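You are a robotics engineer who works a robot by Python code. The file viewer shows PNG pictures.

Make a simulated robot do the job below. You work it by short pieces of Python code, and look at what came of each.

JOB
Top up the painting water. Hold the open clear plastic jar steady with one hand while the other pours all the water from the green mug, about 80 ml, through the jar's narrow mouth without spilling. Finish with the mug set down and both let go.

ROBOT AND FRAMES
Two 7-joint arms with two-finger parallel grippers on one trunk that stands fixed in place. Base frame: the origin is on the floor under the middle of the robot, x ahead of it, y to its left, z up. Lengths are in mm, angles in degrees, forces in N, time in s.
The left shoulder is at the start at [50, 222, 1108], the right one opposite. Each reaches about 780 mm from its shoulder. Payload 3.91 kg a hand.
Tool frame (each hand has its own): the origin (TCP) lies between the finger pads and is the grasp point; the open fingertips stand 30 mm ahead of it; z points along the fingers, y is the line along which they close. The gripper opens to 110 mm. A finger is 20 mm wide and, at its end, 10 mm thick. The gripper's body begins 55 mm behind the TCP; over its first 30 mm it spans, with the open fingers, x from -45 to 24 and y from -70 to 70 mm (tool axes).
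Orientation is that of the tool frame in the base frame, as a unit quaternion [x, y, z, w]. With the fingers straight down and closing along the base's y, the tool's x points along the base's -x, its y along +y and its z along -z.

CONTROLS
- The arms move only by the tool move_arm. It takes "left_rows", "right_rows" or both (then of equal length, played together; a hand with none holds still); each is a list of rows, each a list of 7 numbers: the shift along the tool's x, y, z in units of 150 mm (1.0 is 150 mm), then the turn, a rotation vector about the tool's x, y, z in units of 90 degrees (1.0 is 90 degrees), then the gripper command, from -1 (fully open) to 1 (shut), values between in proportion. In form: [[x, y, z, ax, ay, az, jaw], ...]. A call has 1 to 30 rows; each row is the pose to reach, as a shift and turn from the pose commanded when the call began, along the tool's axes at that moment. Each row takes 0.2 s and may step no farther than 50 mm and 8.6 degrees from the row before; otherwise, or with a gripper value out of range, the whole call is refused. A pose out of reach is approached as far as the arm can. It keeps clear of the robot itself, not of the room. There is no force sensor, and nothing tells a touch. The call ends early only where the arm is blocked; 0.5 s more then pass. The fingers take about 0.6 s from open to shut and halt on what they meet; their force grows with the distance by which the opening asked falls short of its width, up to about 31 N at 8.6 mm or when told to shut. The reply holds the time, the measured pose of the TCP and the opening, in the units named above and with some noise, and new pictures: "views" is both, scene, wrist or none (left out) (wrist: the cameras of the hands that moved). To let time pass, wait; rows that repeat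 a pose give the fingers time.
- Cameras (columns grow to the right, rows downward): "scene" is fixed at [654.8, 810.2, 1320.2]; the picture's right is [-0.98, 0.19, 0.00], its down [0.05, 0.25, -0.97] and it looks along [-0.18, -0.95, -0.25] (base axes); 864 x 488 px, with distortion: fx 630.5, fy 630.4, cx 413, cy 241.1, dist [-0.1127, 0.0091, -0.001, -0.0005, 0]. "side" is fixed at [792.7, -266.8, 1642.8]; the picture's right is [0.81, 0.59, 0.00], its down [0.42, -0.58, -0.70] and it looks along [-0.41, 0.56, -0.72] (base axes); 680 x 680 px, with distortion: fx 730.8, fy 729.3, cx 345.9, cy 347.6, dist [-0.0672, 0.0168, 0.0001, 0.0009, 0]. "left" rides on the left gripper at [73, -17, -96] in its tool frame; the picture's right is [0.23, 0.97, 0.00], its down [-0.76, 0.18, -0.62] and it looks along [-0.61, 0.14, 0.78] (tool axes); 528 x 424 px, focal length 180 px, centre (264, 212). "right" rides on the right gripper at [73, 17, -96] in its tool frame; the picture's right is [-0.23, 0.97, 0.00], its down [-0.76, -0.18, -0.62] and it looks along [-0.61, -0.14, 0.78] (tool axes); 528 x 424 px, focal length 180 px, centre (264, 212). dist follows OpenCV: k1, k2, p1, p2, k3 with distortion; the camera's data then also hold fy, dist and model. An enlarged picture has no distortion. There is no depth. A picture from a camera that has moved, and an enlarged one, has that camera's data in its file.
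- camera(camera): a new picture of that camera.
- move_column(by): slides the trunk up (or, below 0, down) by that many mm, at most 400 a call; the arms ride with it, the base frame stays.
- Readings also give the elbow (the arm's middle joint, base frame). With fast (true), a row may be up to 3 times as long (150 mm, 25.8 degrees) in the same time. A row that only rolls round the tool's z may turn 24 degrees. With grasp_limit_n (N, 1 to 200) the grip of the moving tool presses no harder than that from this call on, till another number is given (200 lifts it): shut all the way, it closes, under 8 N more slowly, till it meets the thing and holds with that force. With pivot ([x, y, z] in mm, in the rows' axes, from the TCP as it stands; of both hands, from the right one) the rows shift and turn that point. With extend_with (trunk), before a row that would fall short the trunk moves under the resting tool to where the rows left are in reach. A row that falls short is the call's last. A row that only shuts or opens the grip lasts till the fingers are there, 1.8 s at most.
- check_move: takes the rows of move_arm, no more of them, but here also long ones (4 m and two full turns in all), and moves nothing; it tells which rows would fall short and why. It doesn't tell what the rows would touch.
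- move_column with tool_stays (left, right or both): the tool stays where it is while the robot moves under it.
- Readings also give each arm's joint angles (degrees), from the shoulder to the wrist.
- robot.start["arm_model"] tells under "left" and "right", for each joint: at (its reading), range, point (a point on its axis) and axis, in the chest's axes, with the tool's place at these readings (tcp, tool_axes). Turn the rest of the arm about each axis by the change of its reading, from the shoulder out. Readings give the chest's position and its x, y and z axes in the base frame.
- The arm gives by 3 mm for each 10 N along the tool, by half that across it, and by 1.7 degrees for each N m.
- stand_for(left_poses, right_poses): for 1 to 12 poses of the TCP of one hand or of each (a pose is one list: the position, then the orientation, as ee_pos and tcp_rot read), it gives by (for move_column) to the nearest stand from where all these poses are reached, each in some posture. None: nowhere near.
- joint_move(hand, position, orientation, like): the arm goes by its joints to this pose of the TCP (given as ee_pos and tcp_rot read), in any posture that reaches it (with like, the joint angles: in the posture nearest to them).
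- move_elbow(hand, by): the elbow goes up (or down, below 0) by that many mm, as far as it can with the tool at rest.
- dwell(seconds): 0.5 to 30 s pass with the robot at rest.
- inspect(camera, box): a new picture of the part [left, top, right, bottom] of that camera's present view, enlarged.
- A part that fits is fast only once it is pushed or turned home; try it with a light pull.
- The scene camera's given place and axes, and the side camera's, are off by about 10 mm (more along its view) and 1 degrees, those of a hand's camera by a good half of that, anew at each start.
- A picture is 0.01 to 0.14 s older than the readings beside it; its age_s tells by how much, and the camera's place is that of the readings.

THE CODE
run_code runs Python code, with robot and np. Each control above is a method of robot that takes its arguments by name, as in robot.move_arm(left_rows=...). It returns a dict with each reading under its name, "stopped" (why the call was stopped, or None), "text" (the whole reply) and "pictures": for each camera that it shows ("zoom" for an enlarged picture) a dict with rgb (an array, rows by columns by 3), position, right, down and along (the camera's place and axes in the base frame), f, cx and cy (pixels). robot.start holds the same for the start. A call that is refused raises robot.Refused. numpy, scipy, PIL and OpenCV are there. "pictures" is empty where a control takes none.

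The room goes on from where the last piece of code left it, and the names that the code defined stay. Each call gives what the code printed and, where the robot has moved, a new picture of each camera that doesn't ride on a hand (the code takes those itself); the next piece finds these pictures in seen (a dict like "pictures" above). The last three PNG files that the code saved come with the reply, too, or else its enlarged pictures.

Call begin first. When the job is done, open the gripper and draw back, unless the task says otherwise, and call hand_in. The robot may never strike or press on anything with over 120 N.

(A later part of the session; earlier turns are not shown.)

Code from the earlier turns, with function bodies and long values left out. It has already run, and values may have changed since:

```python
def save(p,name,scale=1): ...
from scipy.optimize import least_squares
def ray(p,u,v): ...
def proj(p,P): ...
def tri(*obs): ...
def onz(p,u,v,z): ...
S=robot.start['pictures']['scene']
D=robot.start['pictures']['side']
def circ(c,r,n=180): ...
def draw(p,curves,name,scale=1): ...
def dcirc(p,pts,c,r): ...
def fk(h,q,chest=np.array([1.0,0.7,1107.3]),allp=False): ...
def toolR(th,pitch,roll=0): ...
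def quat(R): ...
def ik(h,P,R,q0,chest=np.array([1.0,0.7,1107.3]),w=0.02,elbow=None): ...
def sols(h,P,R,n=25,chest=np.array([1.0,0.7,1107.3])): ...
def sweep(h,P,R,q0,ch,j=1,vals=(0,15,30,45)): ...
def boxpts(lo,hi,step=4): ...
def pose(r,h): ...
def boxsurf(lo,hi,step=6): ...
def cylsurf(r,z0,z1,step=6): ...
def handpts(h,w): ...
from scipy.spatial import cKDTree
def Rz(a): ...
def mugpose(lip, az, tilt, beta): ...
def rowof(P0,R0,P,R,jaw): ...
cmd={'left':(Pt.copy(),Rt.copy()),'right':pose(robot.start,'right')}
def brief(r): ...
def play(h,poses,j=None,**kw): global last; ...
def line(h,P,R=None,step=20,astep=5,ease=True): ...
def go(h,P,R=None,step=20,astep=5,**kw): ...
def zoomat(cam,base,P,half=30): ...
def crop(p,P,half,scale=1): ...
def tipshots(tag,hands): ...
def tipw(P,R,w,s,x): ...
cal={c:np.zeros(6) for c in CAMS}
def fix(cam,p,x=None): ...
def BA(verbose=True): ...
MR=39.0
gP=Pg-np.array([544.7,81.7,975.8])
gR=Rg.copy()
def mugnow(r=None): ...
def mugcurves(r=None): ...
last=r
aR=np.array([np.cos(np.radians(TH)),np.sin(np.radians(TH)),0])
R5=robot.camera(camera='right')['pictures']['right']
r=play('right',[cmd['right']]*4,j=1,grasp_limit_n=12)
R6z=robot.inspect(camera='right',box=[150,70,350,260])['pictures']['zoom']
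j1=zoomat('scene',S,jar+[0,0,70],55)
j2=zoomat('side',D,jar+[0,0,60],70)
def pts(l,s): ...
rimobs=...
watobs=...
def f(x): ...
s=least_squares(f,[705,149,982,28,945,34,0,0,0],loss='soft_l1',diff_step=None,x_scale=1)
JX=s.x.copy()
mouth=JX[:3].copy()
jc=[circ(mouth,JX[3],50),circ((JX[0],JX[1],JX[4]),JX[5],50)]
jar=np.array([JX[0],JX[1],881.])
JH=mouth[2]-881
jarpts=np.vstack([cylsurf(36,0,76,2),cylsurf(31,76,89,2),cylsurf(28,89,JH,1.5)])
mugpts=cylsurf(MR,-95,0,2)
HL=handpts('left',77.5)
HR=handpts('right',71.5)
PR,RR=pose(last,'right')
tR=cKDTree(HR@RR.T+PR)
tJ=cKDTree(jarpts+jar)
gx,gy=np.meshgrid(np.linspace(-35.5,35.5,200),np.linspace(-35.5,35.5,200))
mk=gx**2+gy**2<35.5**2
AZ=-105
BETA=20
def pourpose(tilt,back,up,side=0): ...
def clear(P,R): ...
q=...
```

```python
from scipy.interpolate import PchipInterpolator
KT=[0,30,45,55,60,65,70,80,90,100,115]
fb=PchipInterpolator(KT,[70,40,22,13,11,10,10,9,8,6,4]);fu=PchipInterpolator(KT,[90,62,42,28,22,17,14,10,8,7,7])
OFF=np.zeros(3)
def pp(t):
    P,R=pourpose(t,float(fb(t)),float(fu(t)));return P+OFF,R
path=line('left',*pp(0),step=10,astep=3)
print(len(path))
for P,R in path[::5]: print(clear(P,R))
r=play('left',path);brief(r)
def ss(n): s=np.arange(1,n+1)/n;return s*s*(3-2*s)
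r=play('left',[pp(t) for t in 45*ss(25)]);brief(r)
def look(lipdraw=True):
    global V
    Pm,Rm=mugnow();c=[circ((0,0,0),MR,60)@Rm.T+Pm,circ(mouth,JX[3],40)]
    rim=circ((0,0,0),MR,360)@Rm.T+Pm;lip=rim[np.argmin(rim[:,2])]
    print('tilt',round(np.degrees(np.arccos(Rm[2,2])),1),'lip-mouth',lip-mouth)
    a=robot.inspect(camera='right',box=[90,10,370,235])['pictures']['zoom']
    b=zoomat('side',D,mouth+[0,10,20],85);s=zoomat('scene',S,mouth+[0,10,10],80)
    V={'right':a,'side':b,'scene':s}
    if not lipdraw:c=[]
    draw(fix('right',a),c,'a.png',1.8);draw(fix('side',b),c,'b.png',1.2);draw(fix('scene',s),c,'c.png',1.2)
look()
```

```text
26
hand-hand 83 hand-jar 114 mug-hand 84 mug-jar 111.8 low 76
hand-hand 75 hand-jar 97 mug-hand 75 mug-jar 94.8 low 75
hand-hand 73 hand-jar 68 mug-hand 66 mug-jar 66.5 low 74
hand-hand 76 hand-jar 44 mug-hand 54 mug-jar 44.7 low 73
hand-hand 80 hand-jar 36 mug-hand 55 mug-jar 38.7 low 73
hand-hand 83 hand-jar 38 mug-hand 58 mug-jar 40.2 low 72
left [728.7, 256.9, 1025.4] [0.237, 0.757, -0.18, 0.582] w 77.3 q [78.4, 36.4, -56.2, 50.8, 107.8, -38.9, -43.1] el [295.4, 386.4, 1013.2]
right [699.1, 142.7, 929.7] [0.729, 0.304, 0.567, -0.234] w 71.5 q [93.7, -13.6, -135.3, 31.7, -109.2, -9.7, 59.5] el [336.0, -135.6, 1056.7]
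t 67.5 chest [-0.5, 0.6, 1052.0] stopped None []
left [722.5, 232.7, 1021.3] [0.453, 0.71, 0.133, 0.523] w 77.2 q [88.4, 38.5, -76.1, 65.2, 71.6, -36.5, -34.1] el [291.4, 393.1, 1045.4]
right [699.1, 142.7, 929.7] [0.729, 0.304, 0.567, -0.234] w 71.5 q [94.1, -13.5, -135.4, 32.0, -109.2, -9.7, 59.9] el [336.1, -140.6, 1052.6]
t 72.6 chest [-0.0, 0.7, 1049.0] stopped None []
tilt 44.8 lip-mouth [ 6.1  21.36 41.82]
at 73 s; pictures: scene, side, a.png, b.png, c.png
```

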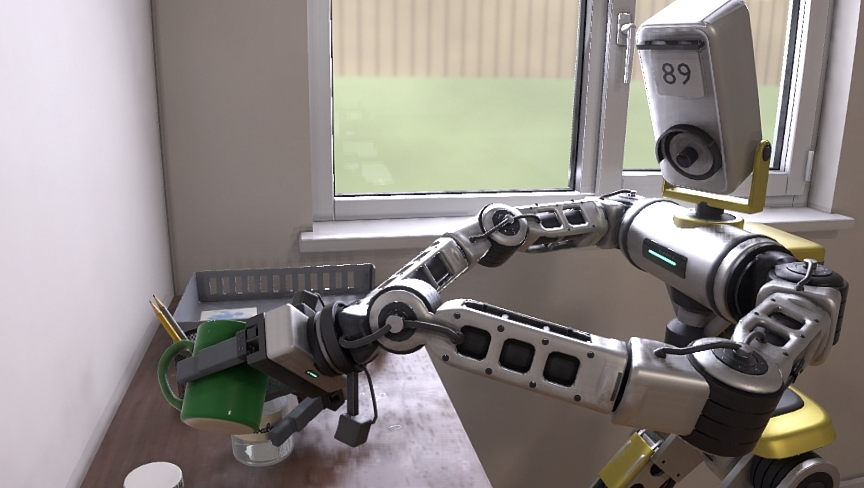

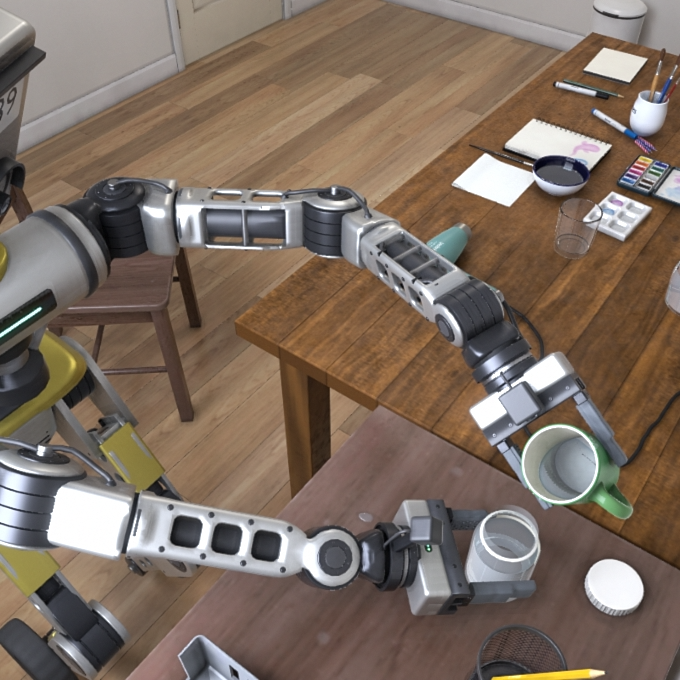

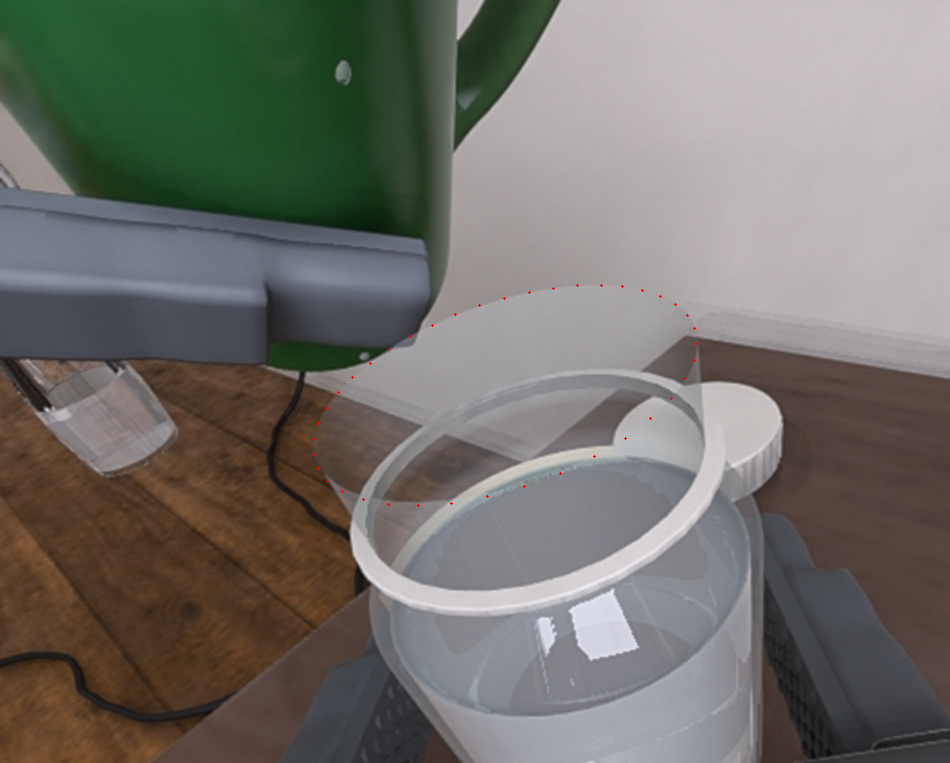

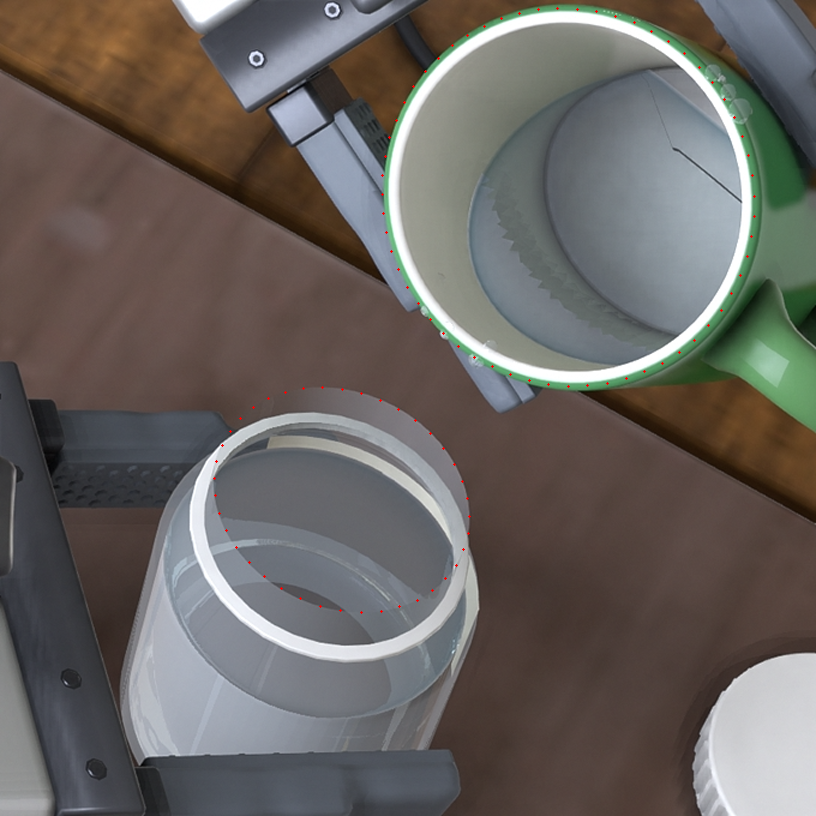

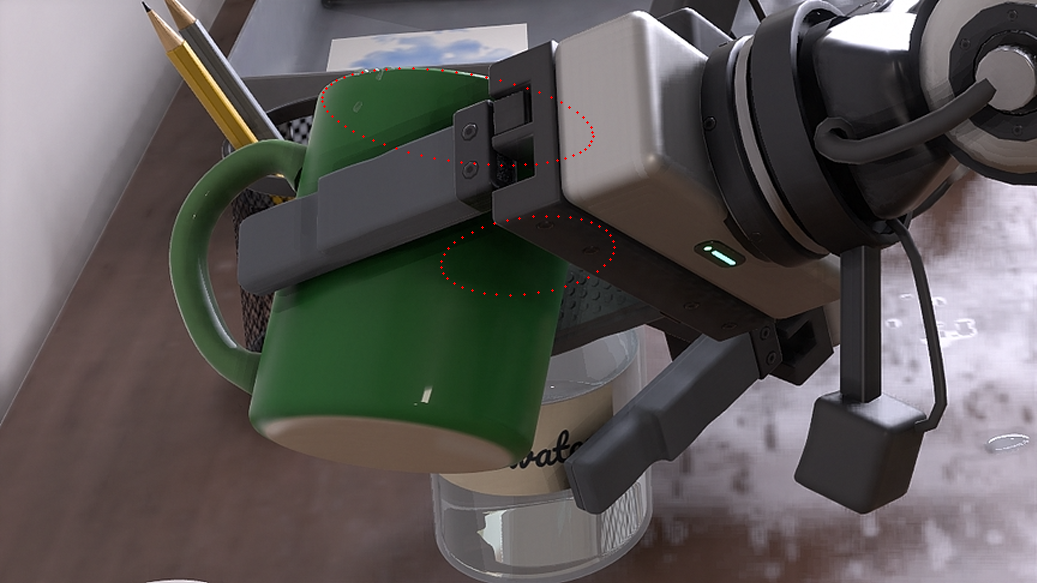

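```python
def look(lipdraw=True):
    global V
    Pm,Rm=mugnow();c=[circ((0,0,0),MR,60)@Rm.T+Pm,circ(mouth,JX[3],40)]
    rim=circ((0,0,0),MR,360)@Rm.T+Pm;lip=rim[np.argmin(rim[:,2])]
    print('tilt',round(np.degrees(np.arccos(Rm[2,2])),1),'lip-mouth',lip-mouth)
    a=robot.inspect(camera='right',box=[90,0,380,233])['pictures']['zoom']
    b=zoomat('side',D,mouth+[0,10,20],85)
    V={'right':a,'side':b}
    c=c+[np.linspace(lip,lip-[0,0,40],9)]
    if not lipdraw:c=[]
    draw(fix('right',a),c,'a.png',1.8);draw(fix('side',b),c,'b.png',1.2)
r=play('left',[pp(t) for t in 45+15*ss(15)]);brief(r)
look()
```

```text
!! off by 3.9 0.2 None time: 75.7
left_ee_pos: [721.0, 217.8, 1017.3]
left_tcp_rot: [0.511, 0.669, 0.238, 0.485]
left_grip_width: 77.2
left_joint angles: [90.4, 37.5, -81.4, 69.7, 56.0, -38.7, -29.3]
left_elbow: [301.5, 389.9, 1056.6]
right_ee_pos: [699.1, 142.7, 929.7]
right_tcp_rot: [0.729, 0.304, 0.567, -0.234]
right_grip_width: 71.5
right_joint angles: [93.7, -13.6, -135.3, 31.6, -109.2, -9.8, 59.6]
right_elbow: [335.0, -137.9, 1055.2]
left joints allow a turn about the tool's z of: [180.0, -280.0]
trunk travel left (down, up): [-290.0, 193.0]
chest position: [0.3, 0.2, 1052.3]
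chest axes: [[1.0, 0.0, -0.0004], [0.0, 1.0, 0.0], [0.0004, 0.0, 1.0]]
left [721.0, 217.8, 1017.3] [0.511, 0.669, 0.238, 0.485] w 77.2 q [90.4, 37.5, -81.4, 69.7, 56.0, -38.7, -29.3] el [301.5, 389.9, 1056.6]
right [699.1, 142.7, 929.7] [0.729, 0.304, 0.567, -0.234] w 71.5 q [93.7, -13.6, -135.3, 31.6, -109.2, -9.8, 59.6] el [335.0, -137.9, 1055.2]
t 75.7 chest [0.3, 0.2, 1052.3] stopped None []
tilt 60.0 lip-mouth [ 4.85  7.3  21.19]
at 76 s; pictures: scene, side, a.png, b.png
```

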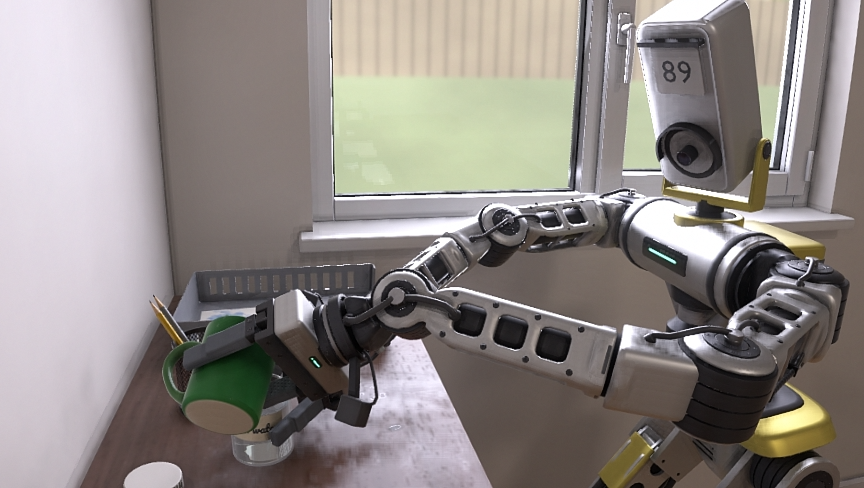

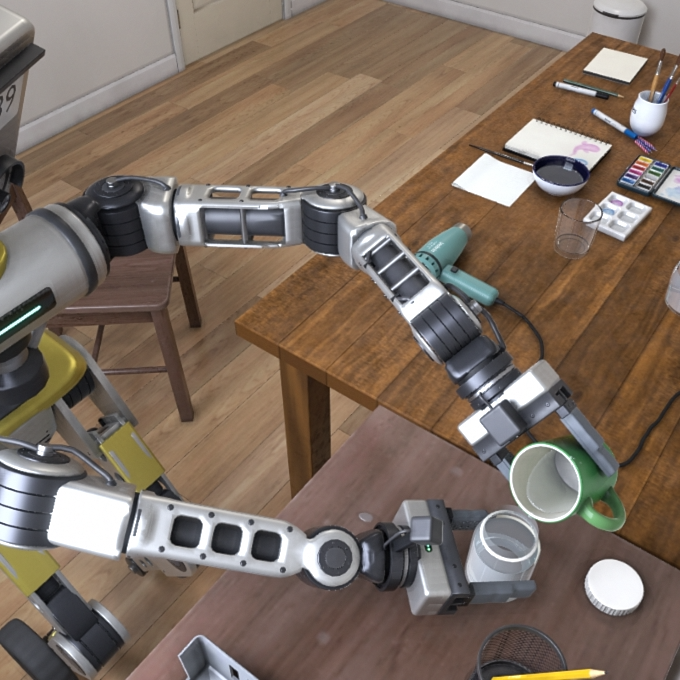

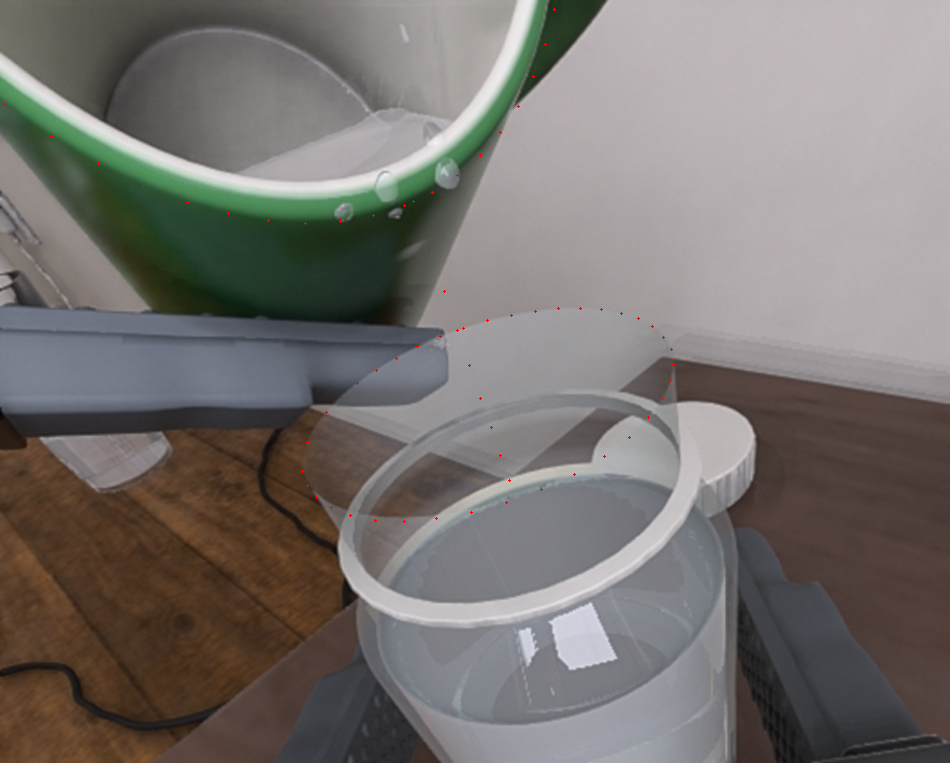

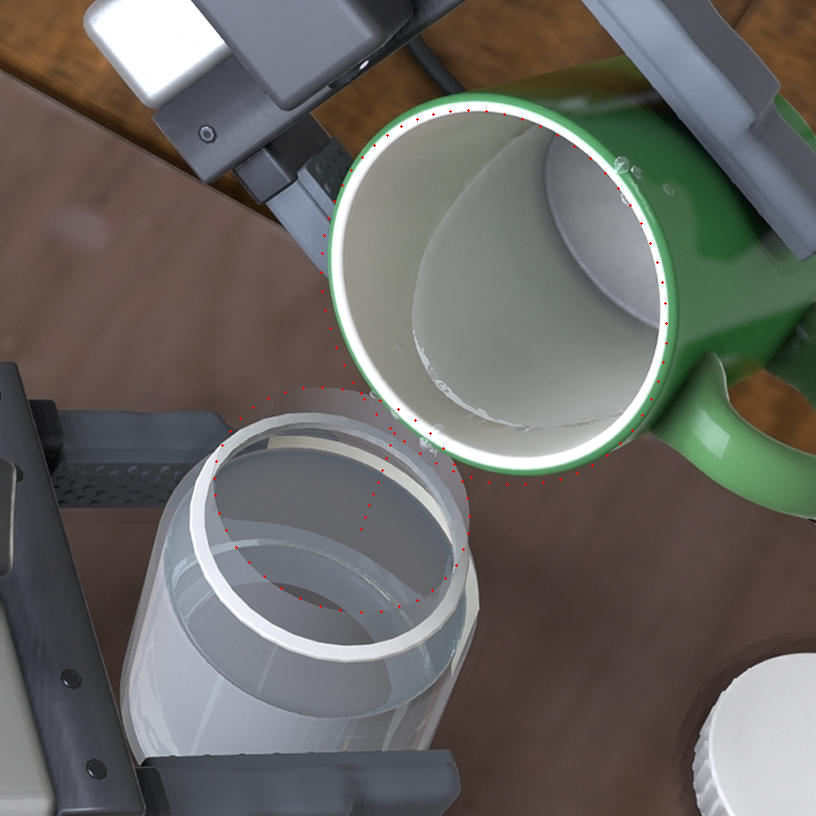

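```python
last=robot.dwell(seconds=1);brief(last);print(cmd['left'][0])
look()
```

```text
left [719.3, 221.0, 1018.1] [0.511, 0.669, 0.238, 0.485] w 77.2 q [90.4, 37.5, -81.4, 69.7, 56.0, -38.7, -29.3] el [301.5, 389.9, 1056.6]
right [699.1, 142.7, 929.7] [0.729, 0.304, 0.567, -0.234] w 71.5 q [93.7, -13.6, -135.3, 31.6, -109.2, -9.8, 59.6] el [335.0, -137.9, 1055.2]
t 77.3 chest [0.3, 0.3, 1052.3] stopped None []
[ 719.03  221.11 1018.13]
tilt 60.0 lip-mouth [ 3.15 10.5  21.99]
at 77 s; pictures: scene, side, a.png, b.png
```

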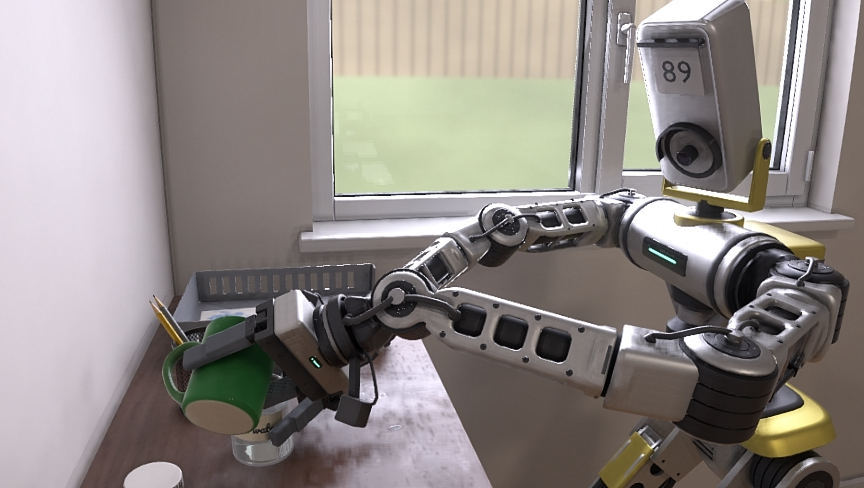

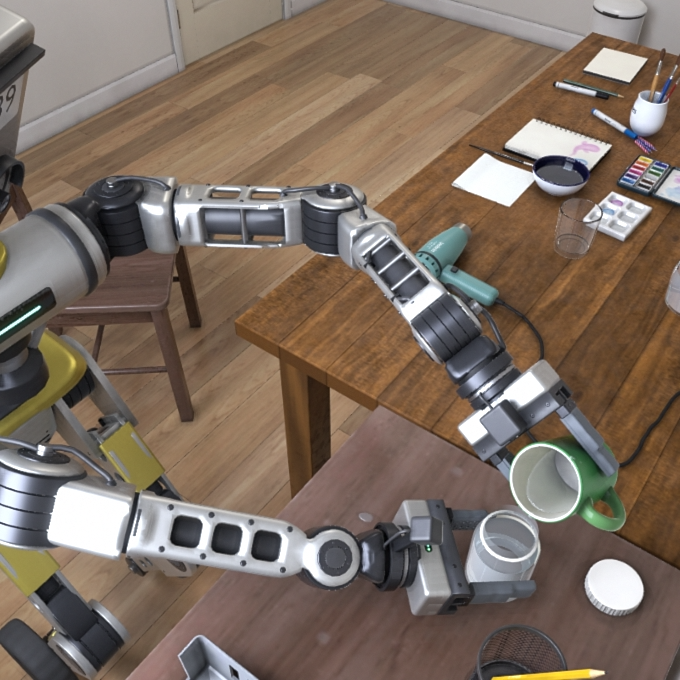

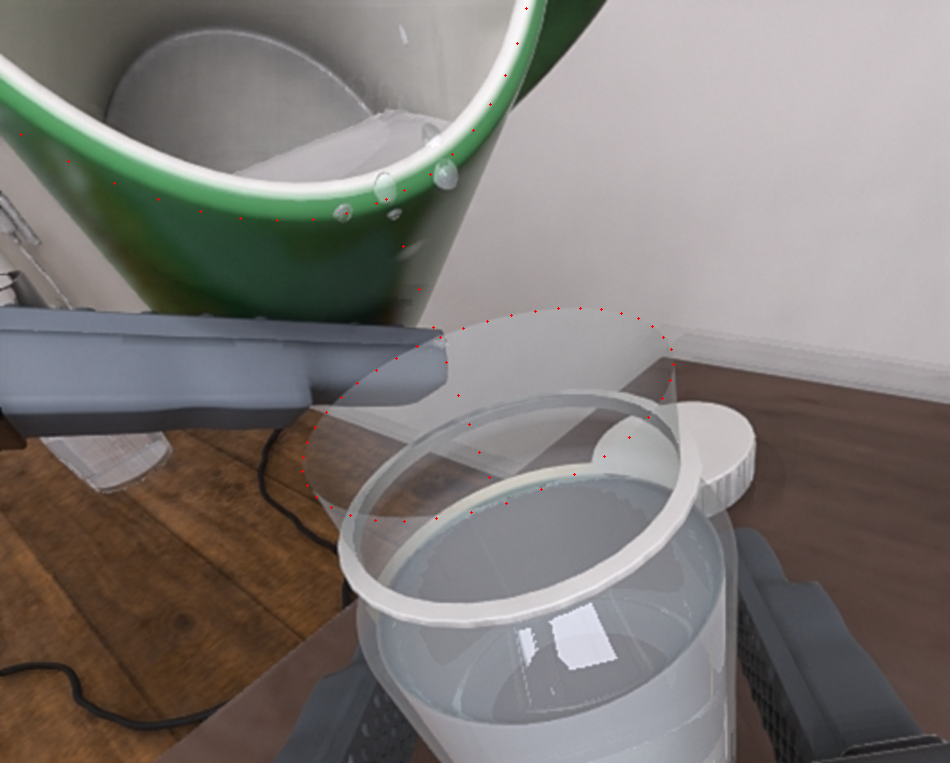

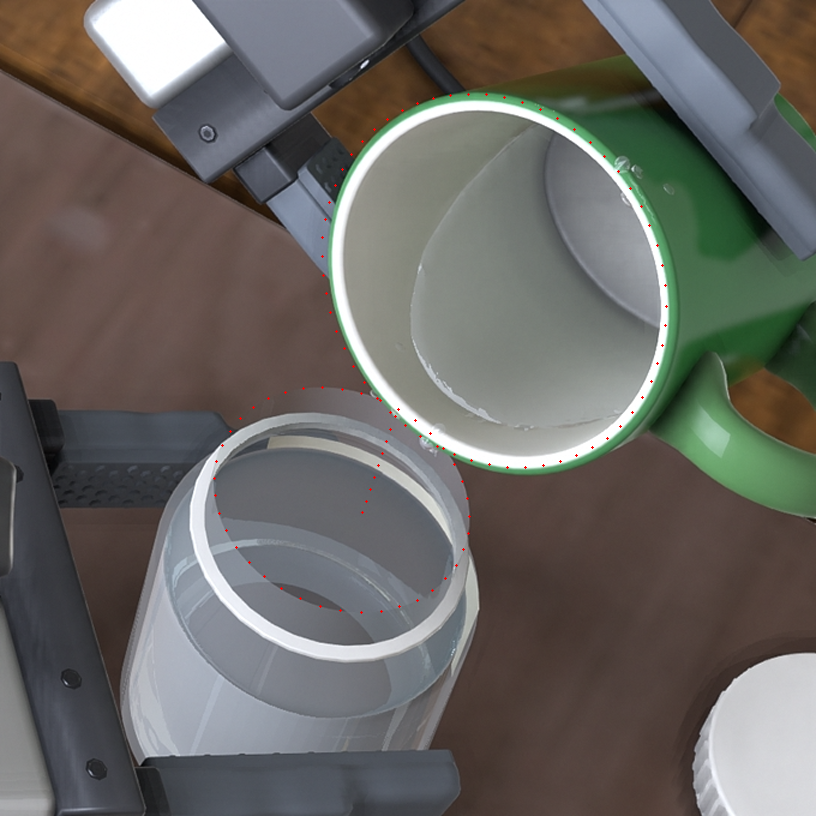

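```python
fb=PchipInterpolator(KT,[70,40,22,13,11,8,7,7,7,5,3]);fu=PchipInterpolator(KT,[90,62,42,28,22,17.5,14.5,11,8.5,7,7])
OFF=np.array([-1.2,0,0])
for t in(63,66,70,75,80,85,90,105,115): print(t,clear(*pp(t)))
T1=60+np.cumsum([0.3,0.6]+[0.8]*28);T2=T1[-1]+np.cumsum([0.7]*15+[0.85]*13+[0.5,0.2])
print(T1[-1],T2[-1])
ra=play('left',[pp(t) for t in T1],views='scene')
rb=play('left',[pp(t) for t in T2],views='scene')
brief(ra);brief(rb)
print(list(ra['pictures']))
pa=ra['pictures'].get('side')
if pa is not None: save(crop(fix('side',pa),mouth+[0,0,10],70,6),'c.png')
look(False)
```

```text
63 hand-hand 40 hand-jar 11 mug-hand 53 mug-jar 8.3 low 81
66 hand-hand 38 hand-jar 12 mug-hand 53 mug-jar 7.0 low 81
70 hand-hand 37 hand-jar 13 mug-hand 55 mug-jar 6.4 low 83
75 hand-hand 36 hand-jar 15 mug-hand 57 mug-jar 6.7 low 86
80 hand-hand 36 hand-jar 17 mug-hand 59 mug-jar 7.2 low 90
85 hand-hand 36 hand-jar 19 mug-hand 59 mug-jar 7.8 low 94
90 hand-hand 36 hand-jar 20 mug-hand 58 mug-jar 8.6 low 96
105 hand-hand 34 hand-jar 20 mug-hand 49 mug-jar 13.0 low 105
115 hand-hand 24 hand-jar 22 mug-hand 37 mug-jar 13.8 low 107
83.30000000000001 105.55000000000001
left [714.9, 207.3, 1029.2] [0.584, 0.583, 0.389, 0.41] w 77.2 q [93.3, 35.4, -86.4, 74.7, 38.3, -46.1, -30.5] el [306.1, 377.8, 1065.8]
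right [699.1, 142.7, 929.7] [0.729, 0.304, 0.567, -0.234] w 71.5 q [93.7, -13.6, -135.3, 31.6, -109.2, -9.8, 59.6] el [335.0, -137.9, 1055.2]
t 83.5 chest [0.2, 0.3, 1052.3] stopped None []
left [709.6, 188.4, 1042.8] [0.627, 0.479, 0.521, 0.325] w 77.2 q [97.2, 32.0, -94.1, 78.0, 24.8, -53.0, -33.0] el [312.3, 359.8, 1084.3]
right [699.0, 142.7, 929.7] [0.729, 0.304, 0.567, -0.234] w 71.5 q [92.9, -12.7, -131.0, 31.8, -116.9, -8.5, 62.9] el [339.0, -145.5, 1050.3]
t 90.1 chest [0.6, 0.3, 1051.4] stopped None []
['scene']
tilt 105.4 lip-mouth [0.59 3.7  5.98]
at 90 s; pictures: scene, side, a.png, b.png
```

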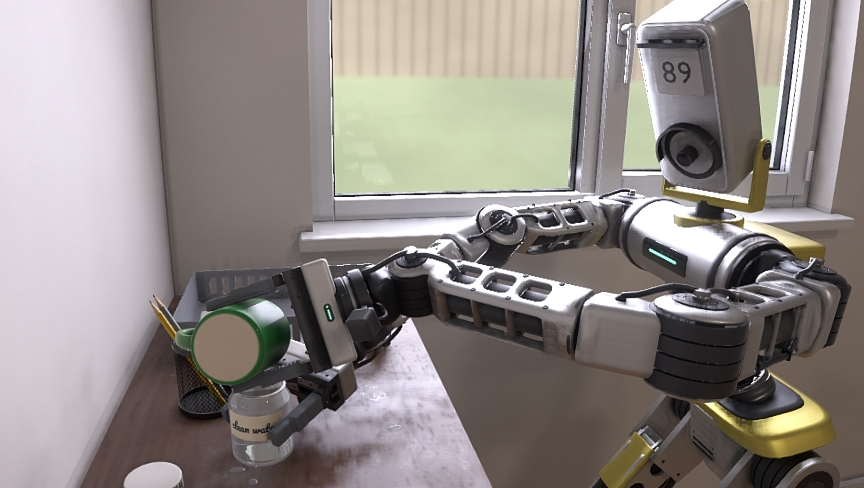

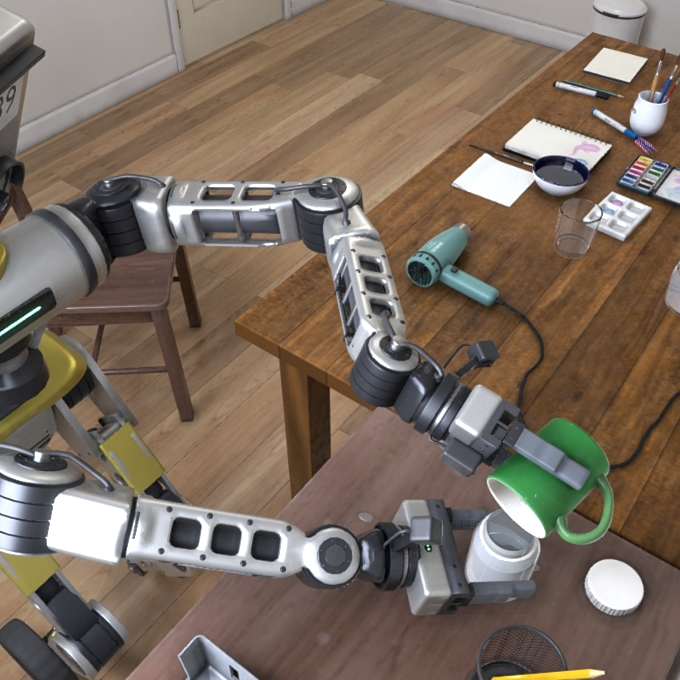

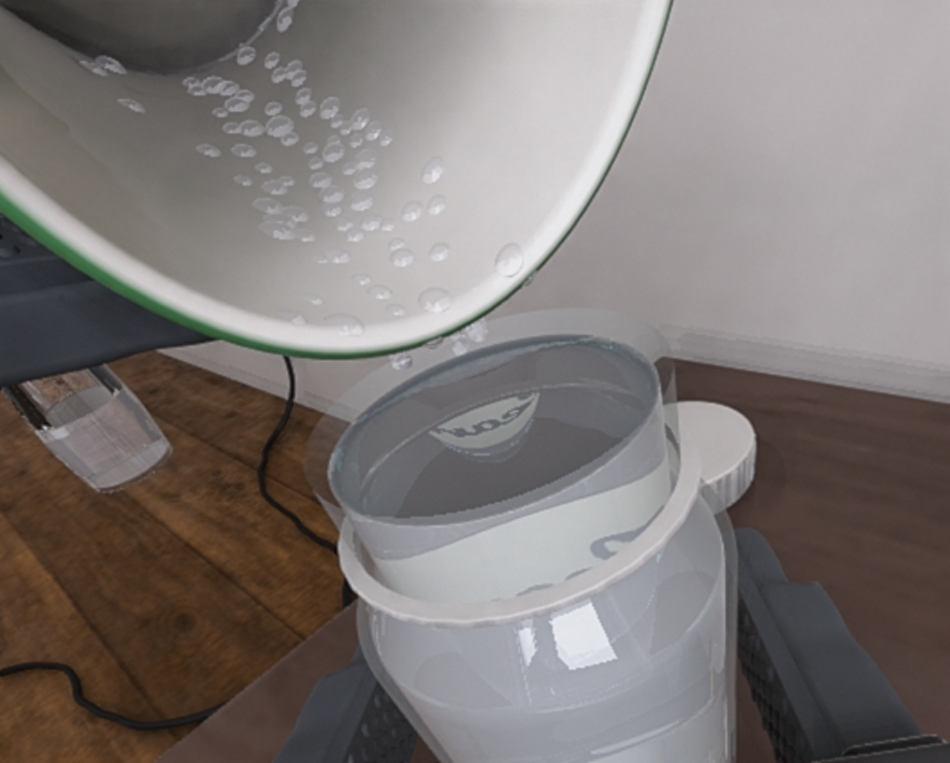

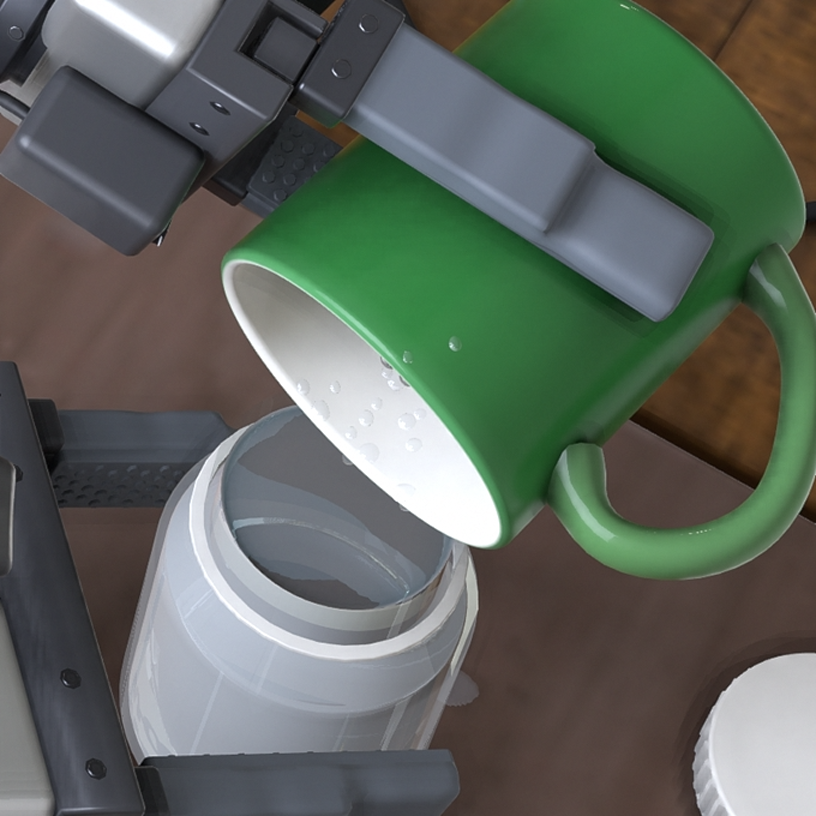

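```python
r=play('left',[pp(t) for t in T2[-1]+(115-T2[-1])*ss(14)]);brief(r)
last=robot.dwell(seconds=6)
look(False)
s1=robot.inspect(camera='scene',box=[170,368,382,488])['pictures']['zoom'];save(s1,'c.png',1.3)
```

```text
left [706.2, 179.2, 1049.2] [0.642, 0.429, 0.57, 0.281] w 77.2 q [98.3, 30.3, -96.6, 78.7, 20.2, -55.8, -36.3] el [317.3, 355.0, 1088.6]
right [699.0, 142.7, 929.7] [0.729, 0.304, 0.567, -0.234] w 71.5 q [92.9, -12.7, -131.0, 31.7, -116.9, -8.5, 62.9] el [339.0, -145.5, 1050.3]
t 92.9 chest [0.6, 0.3, 1051.4] stopped None []
tilt 114.8 lip-mouth [-0.76  3.51  7.39]
at 99 s; pictures: scene, side, a.png, b.png, c.png
```

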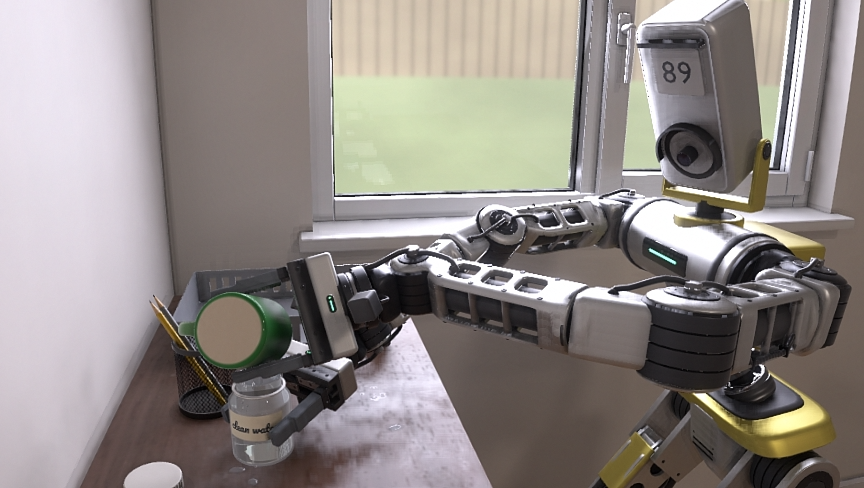

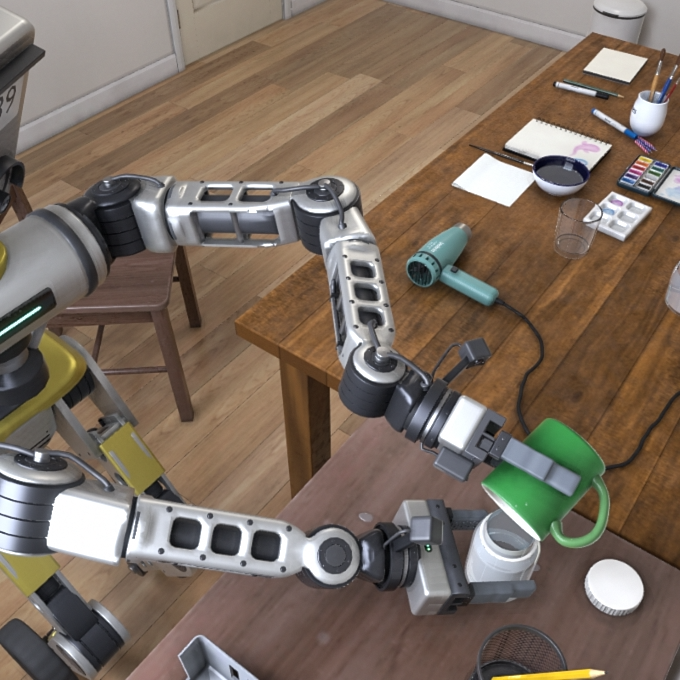

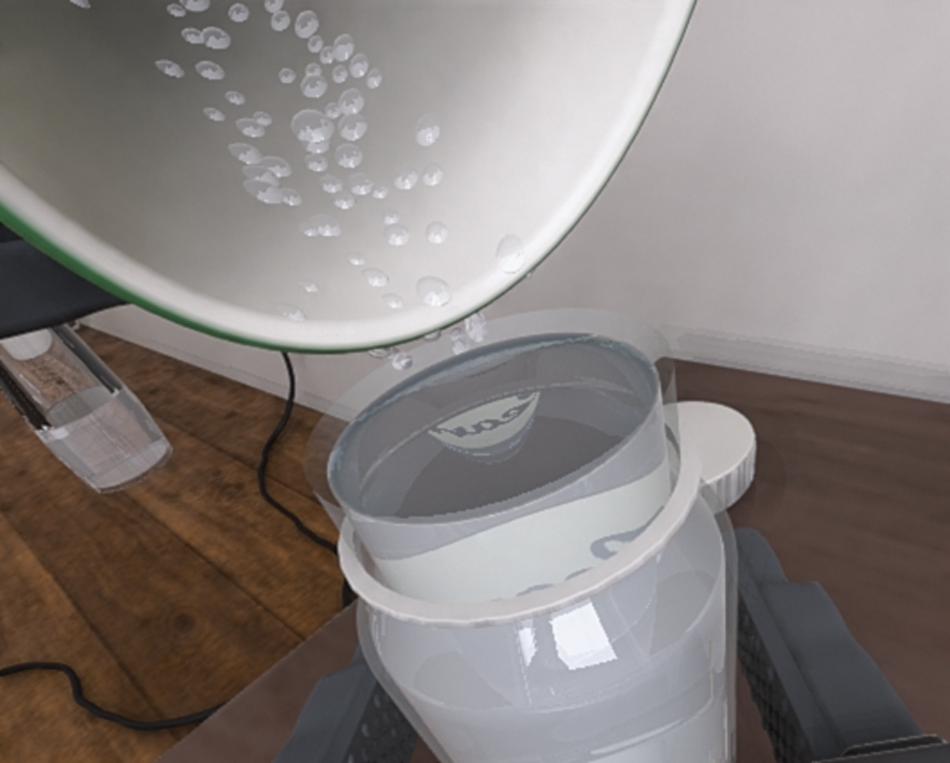

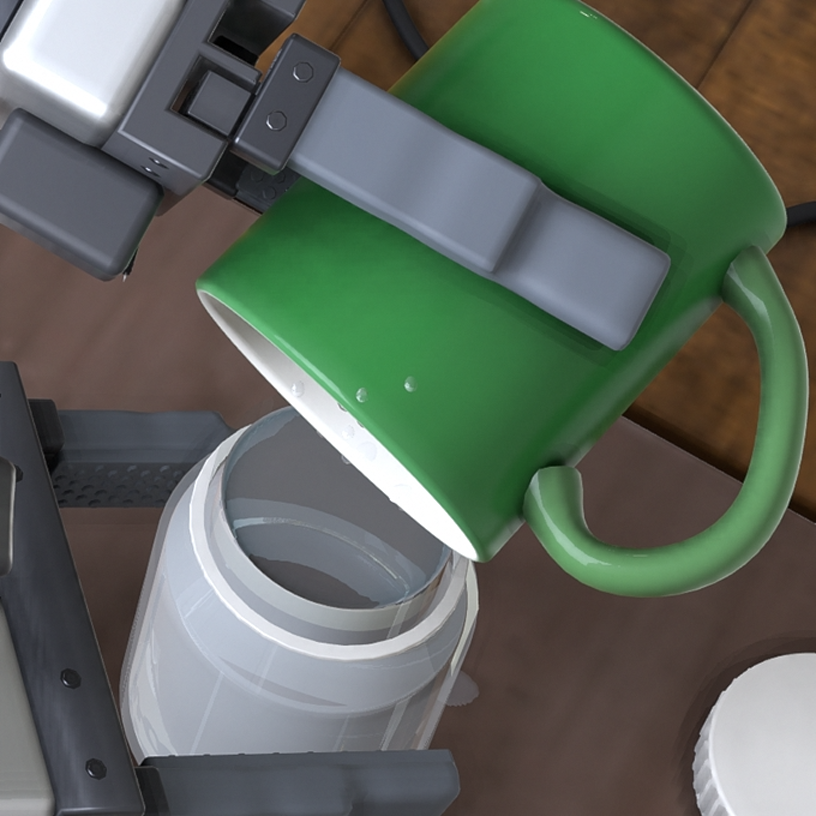

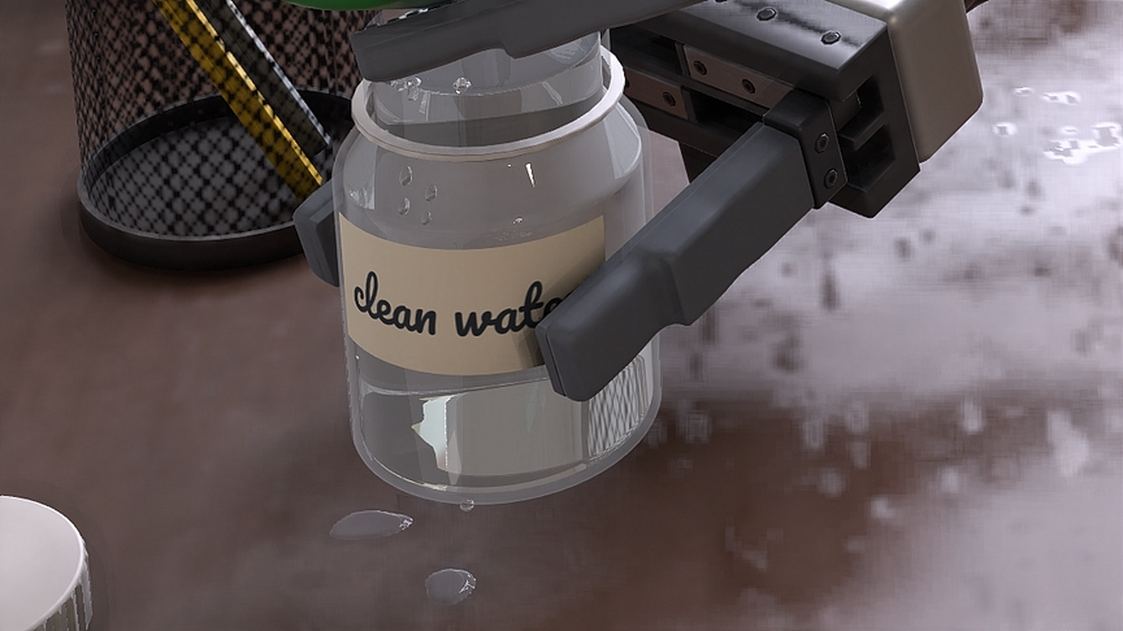

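```python
def up(p,dz): return (p[0]+[0,0,dz],p[1])
s_=ss(28)
path=[up(pp(115-70*s),10*min(1,s*6)) for s in s_]
for P,R in path[::6]: print(clear(P,R))
r=play('left',path);brief(r)
r=play('left',[up(pp(45-45*s),10) for s in ss(16)]);brief(r)
path=line('left',[560,270,1035],gR,step=14,astep=4)
for P,R in path[::4]: print(clear(P,R))
r=play('left',path);brief(r)
s1=zoomat('scene',S,jar+[0,0,45],60);save(s1,'a.png',1.3)
Rz_=robot.inspect(camera='right',box=[150,70,350,260])['pictures']['zoom'];draw(fix('right',Rz_),[circ(mouth,JX[3],40)],'b.png',1.8)
Pm,Rm=mugnow();b=zoomat('side',D,Pm-[0,0,30],80);draw(fix('side',b),mugcurves(),'c.png')
```

```text
hand-hand 25 hand-jar 22 mug-hand 37 mug-jar 14.0 low 107
hand-hand 41 hand-jar 25 mug-hand 52 mug-jar 21.7 low 114
hand-hand 43 hand-jar 20 mug-hand 68 mug-jar 17.6 low 103
hand-hand 48 hand-jar 14 mug-hand 61 mug-jar 17.8 low 91
hand-hand 56 hand-jar 16 mug-hand 63 mug-jar 30.1 low 98
left [721.1, 232.0, 1031.3] [0.451, 0.711, 0.133, 0.523] w 77.2 q [89.6, 38.5, -76.0, 65.4, 71.9, -37.8, -34.0] el [294.9, 391.7, 1051.5]
right [699.0, 142.7, 929.7] [0.729, 0.304, 0.567, -0.234] w 71.5 q [93.4, -12.6, -131.3, 32.1, -116.8, -8.4, 63.3] el [337.7, -141.2, 1054.3]
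t 104.9 chest [0.1, -0.2, 1047.6] stopped None []
left [728.3, 256.4, 1036.0] [0.239, 0.756, -0.181, 0.582] w 77.2 q [78.1, 35.8, -54.0, 50.6, 105.8, -40.1, -42.6] el [297.6, 381.2, 1018.3]
right [699.2, 142.6, 929.7] [0.729, 0.304, 0.567, -0.234] w 71.5 q [91.7, -12.9, -130.7, 30.8, -117.0, -8.8, 62.1] el [334.7, -139.9, 1054.4]
t 108.3 chest [0.9, -0.5, 1057.6] stopped None []
hand-hand 92 hand-jar 44 mug-hand 66 mug-jar 41.8 low 82
hand-hand 87 hand-jar 44 mug-hand 62 mug-jar 41.1 low 82
hand-hand 81 hand-jar 58 mug-hand 64 mug-jar 55.8 low 81
hand-hand 77 hand-jar 87 mug-hand 72 mug-jar 84.8 low 81
hand-hand 84 hand-jar 112 mug-hand 83 mug-jar 109.7 low 81
left [559.9, 270.6, 1035.4] [0.002, 0.795, -0.001, 0.607] w 77.2 q [67.7, 63.2, -57.6, 119.0, 25.4, -60.0, 61.6] el [191.4, 479.4, 1009.2]
right [699.2, 142.7, 929.7] [0.727, 0.303, 0.569, -0.235] w 71.5 q [92.0, -12.9, -130.7, 31.0, -116.9, -8.8, 62.2] el [333.6, -140.4, 1051.4]
t 112.5 chest [-0.4, 0.2, 1055.4] stopped None []
at 112 s; pictures: scene, side, a.png, b.png, c.png
```

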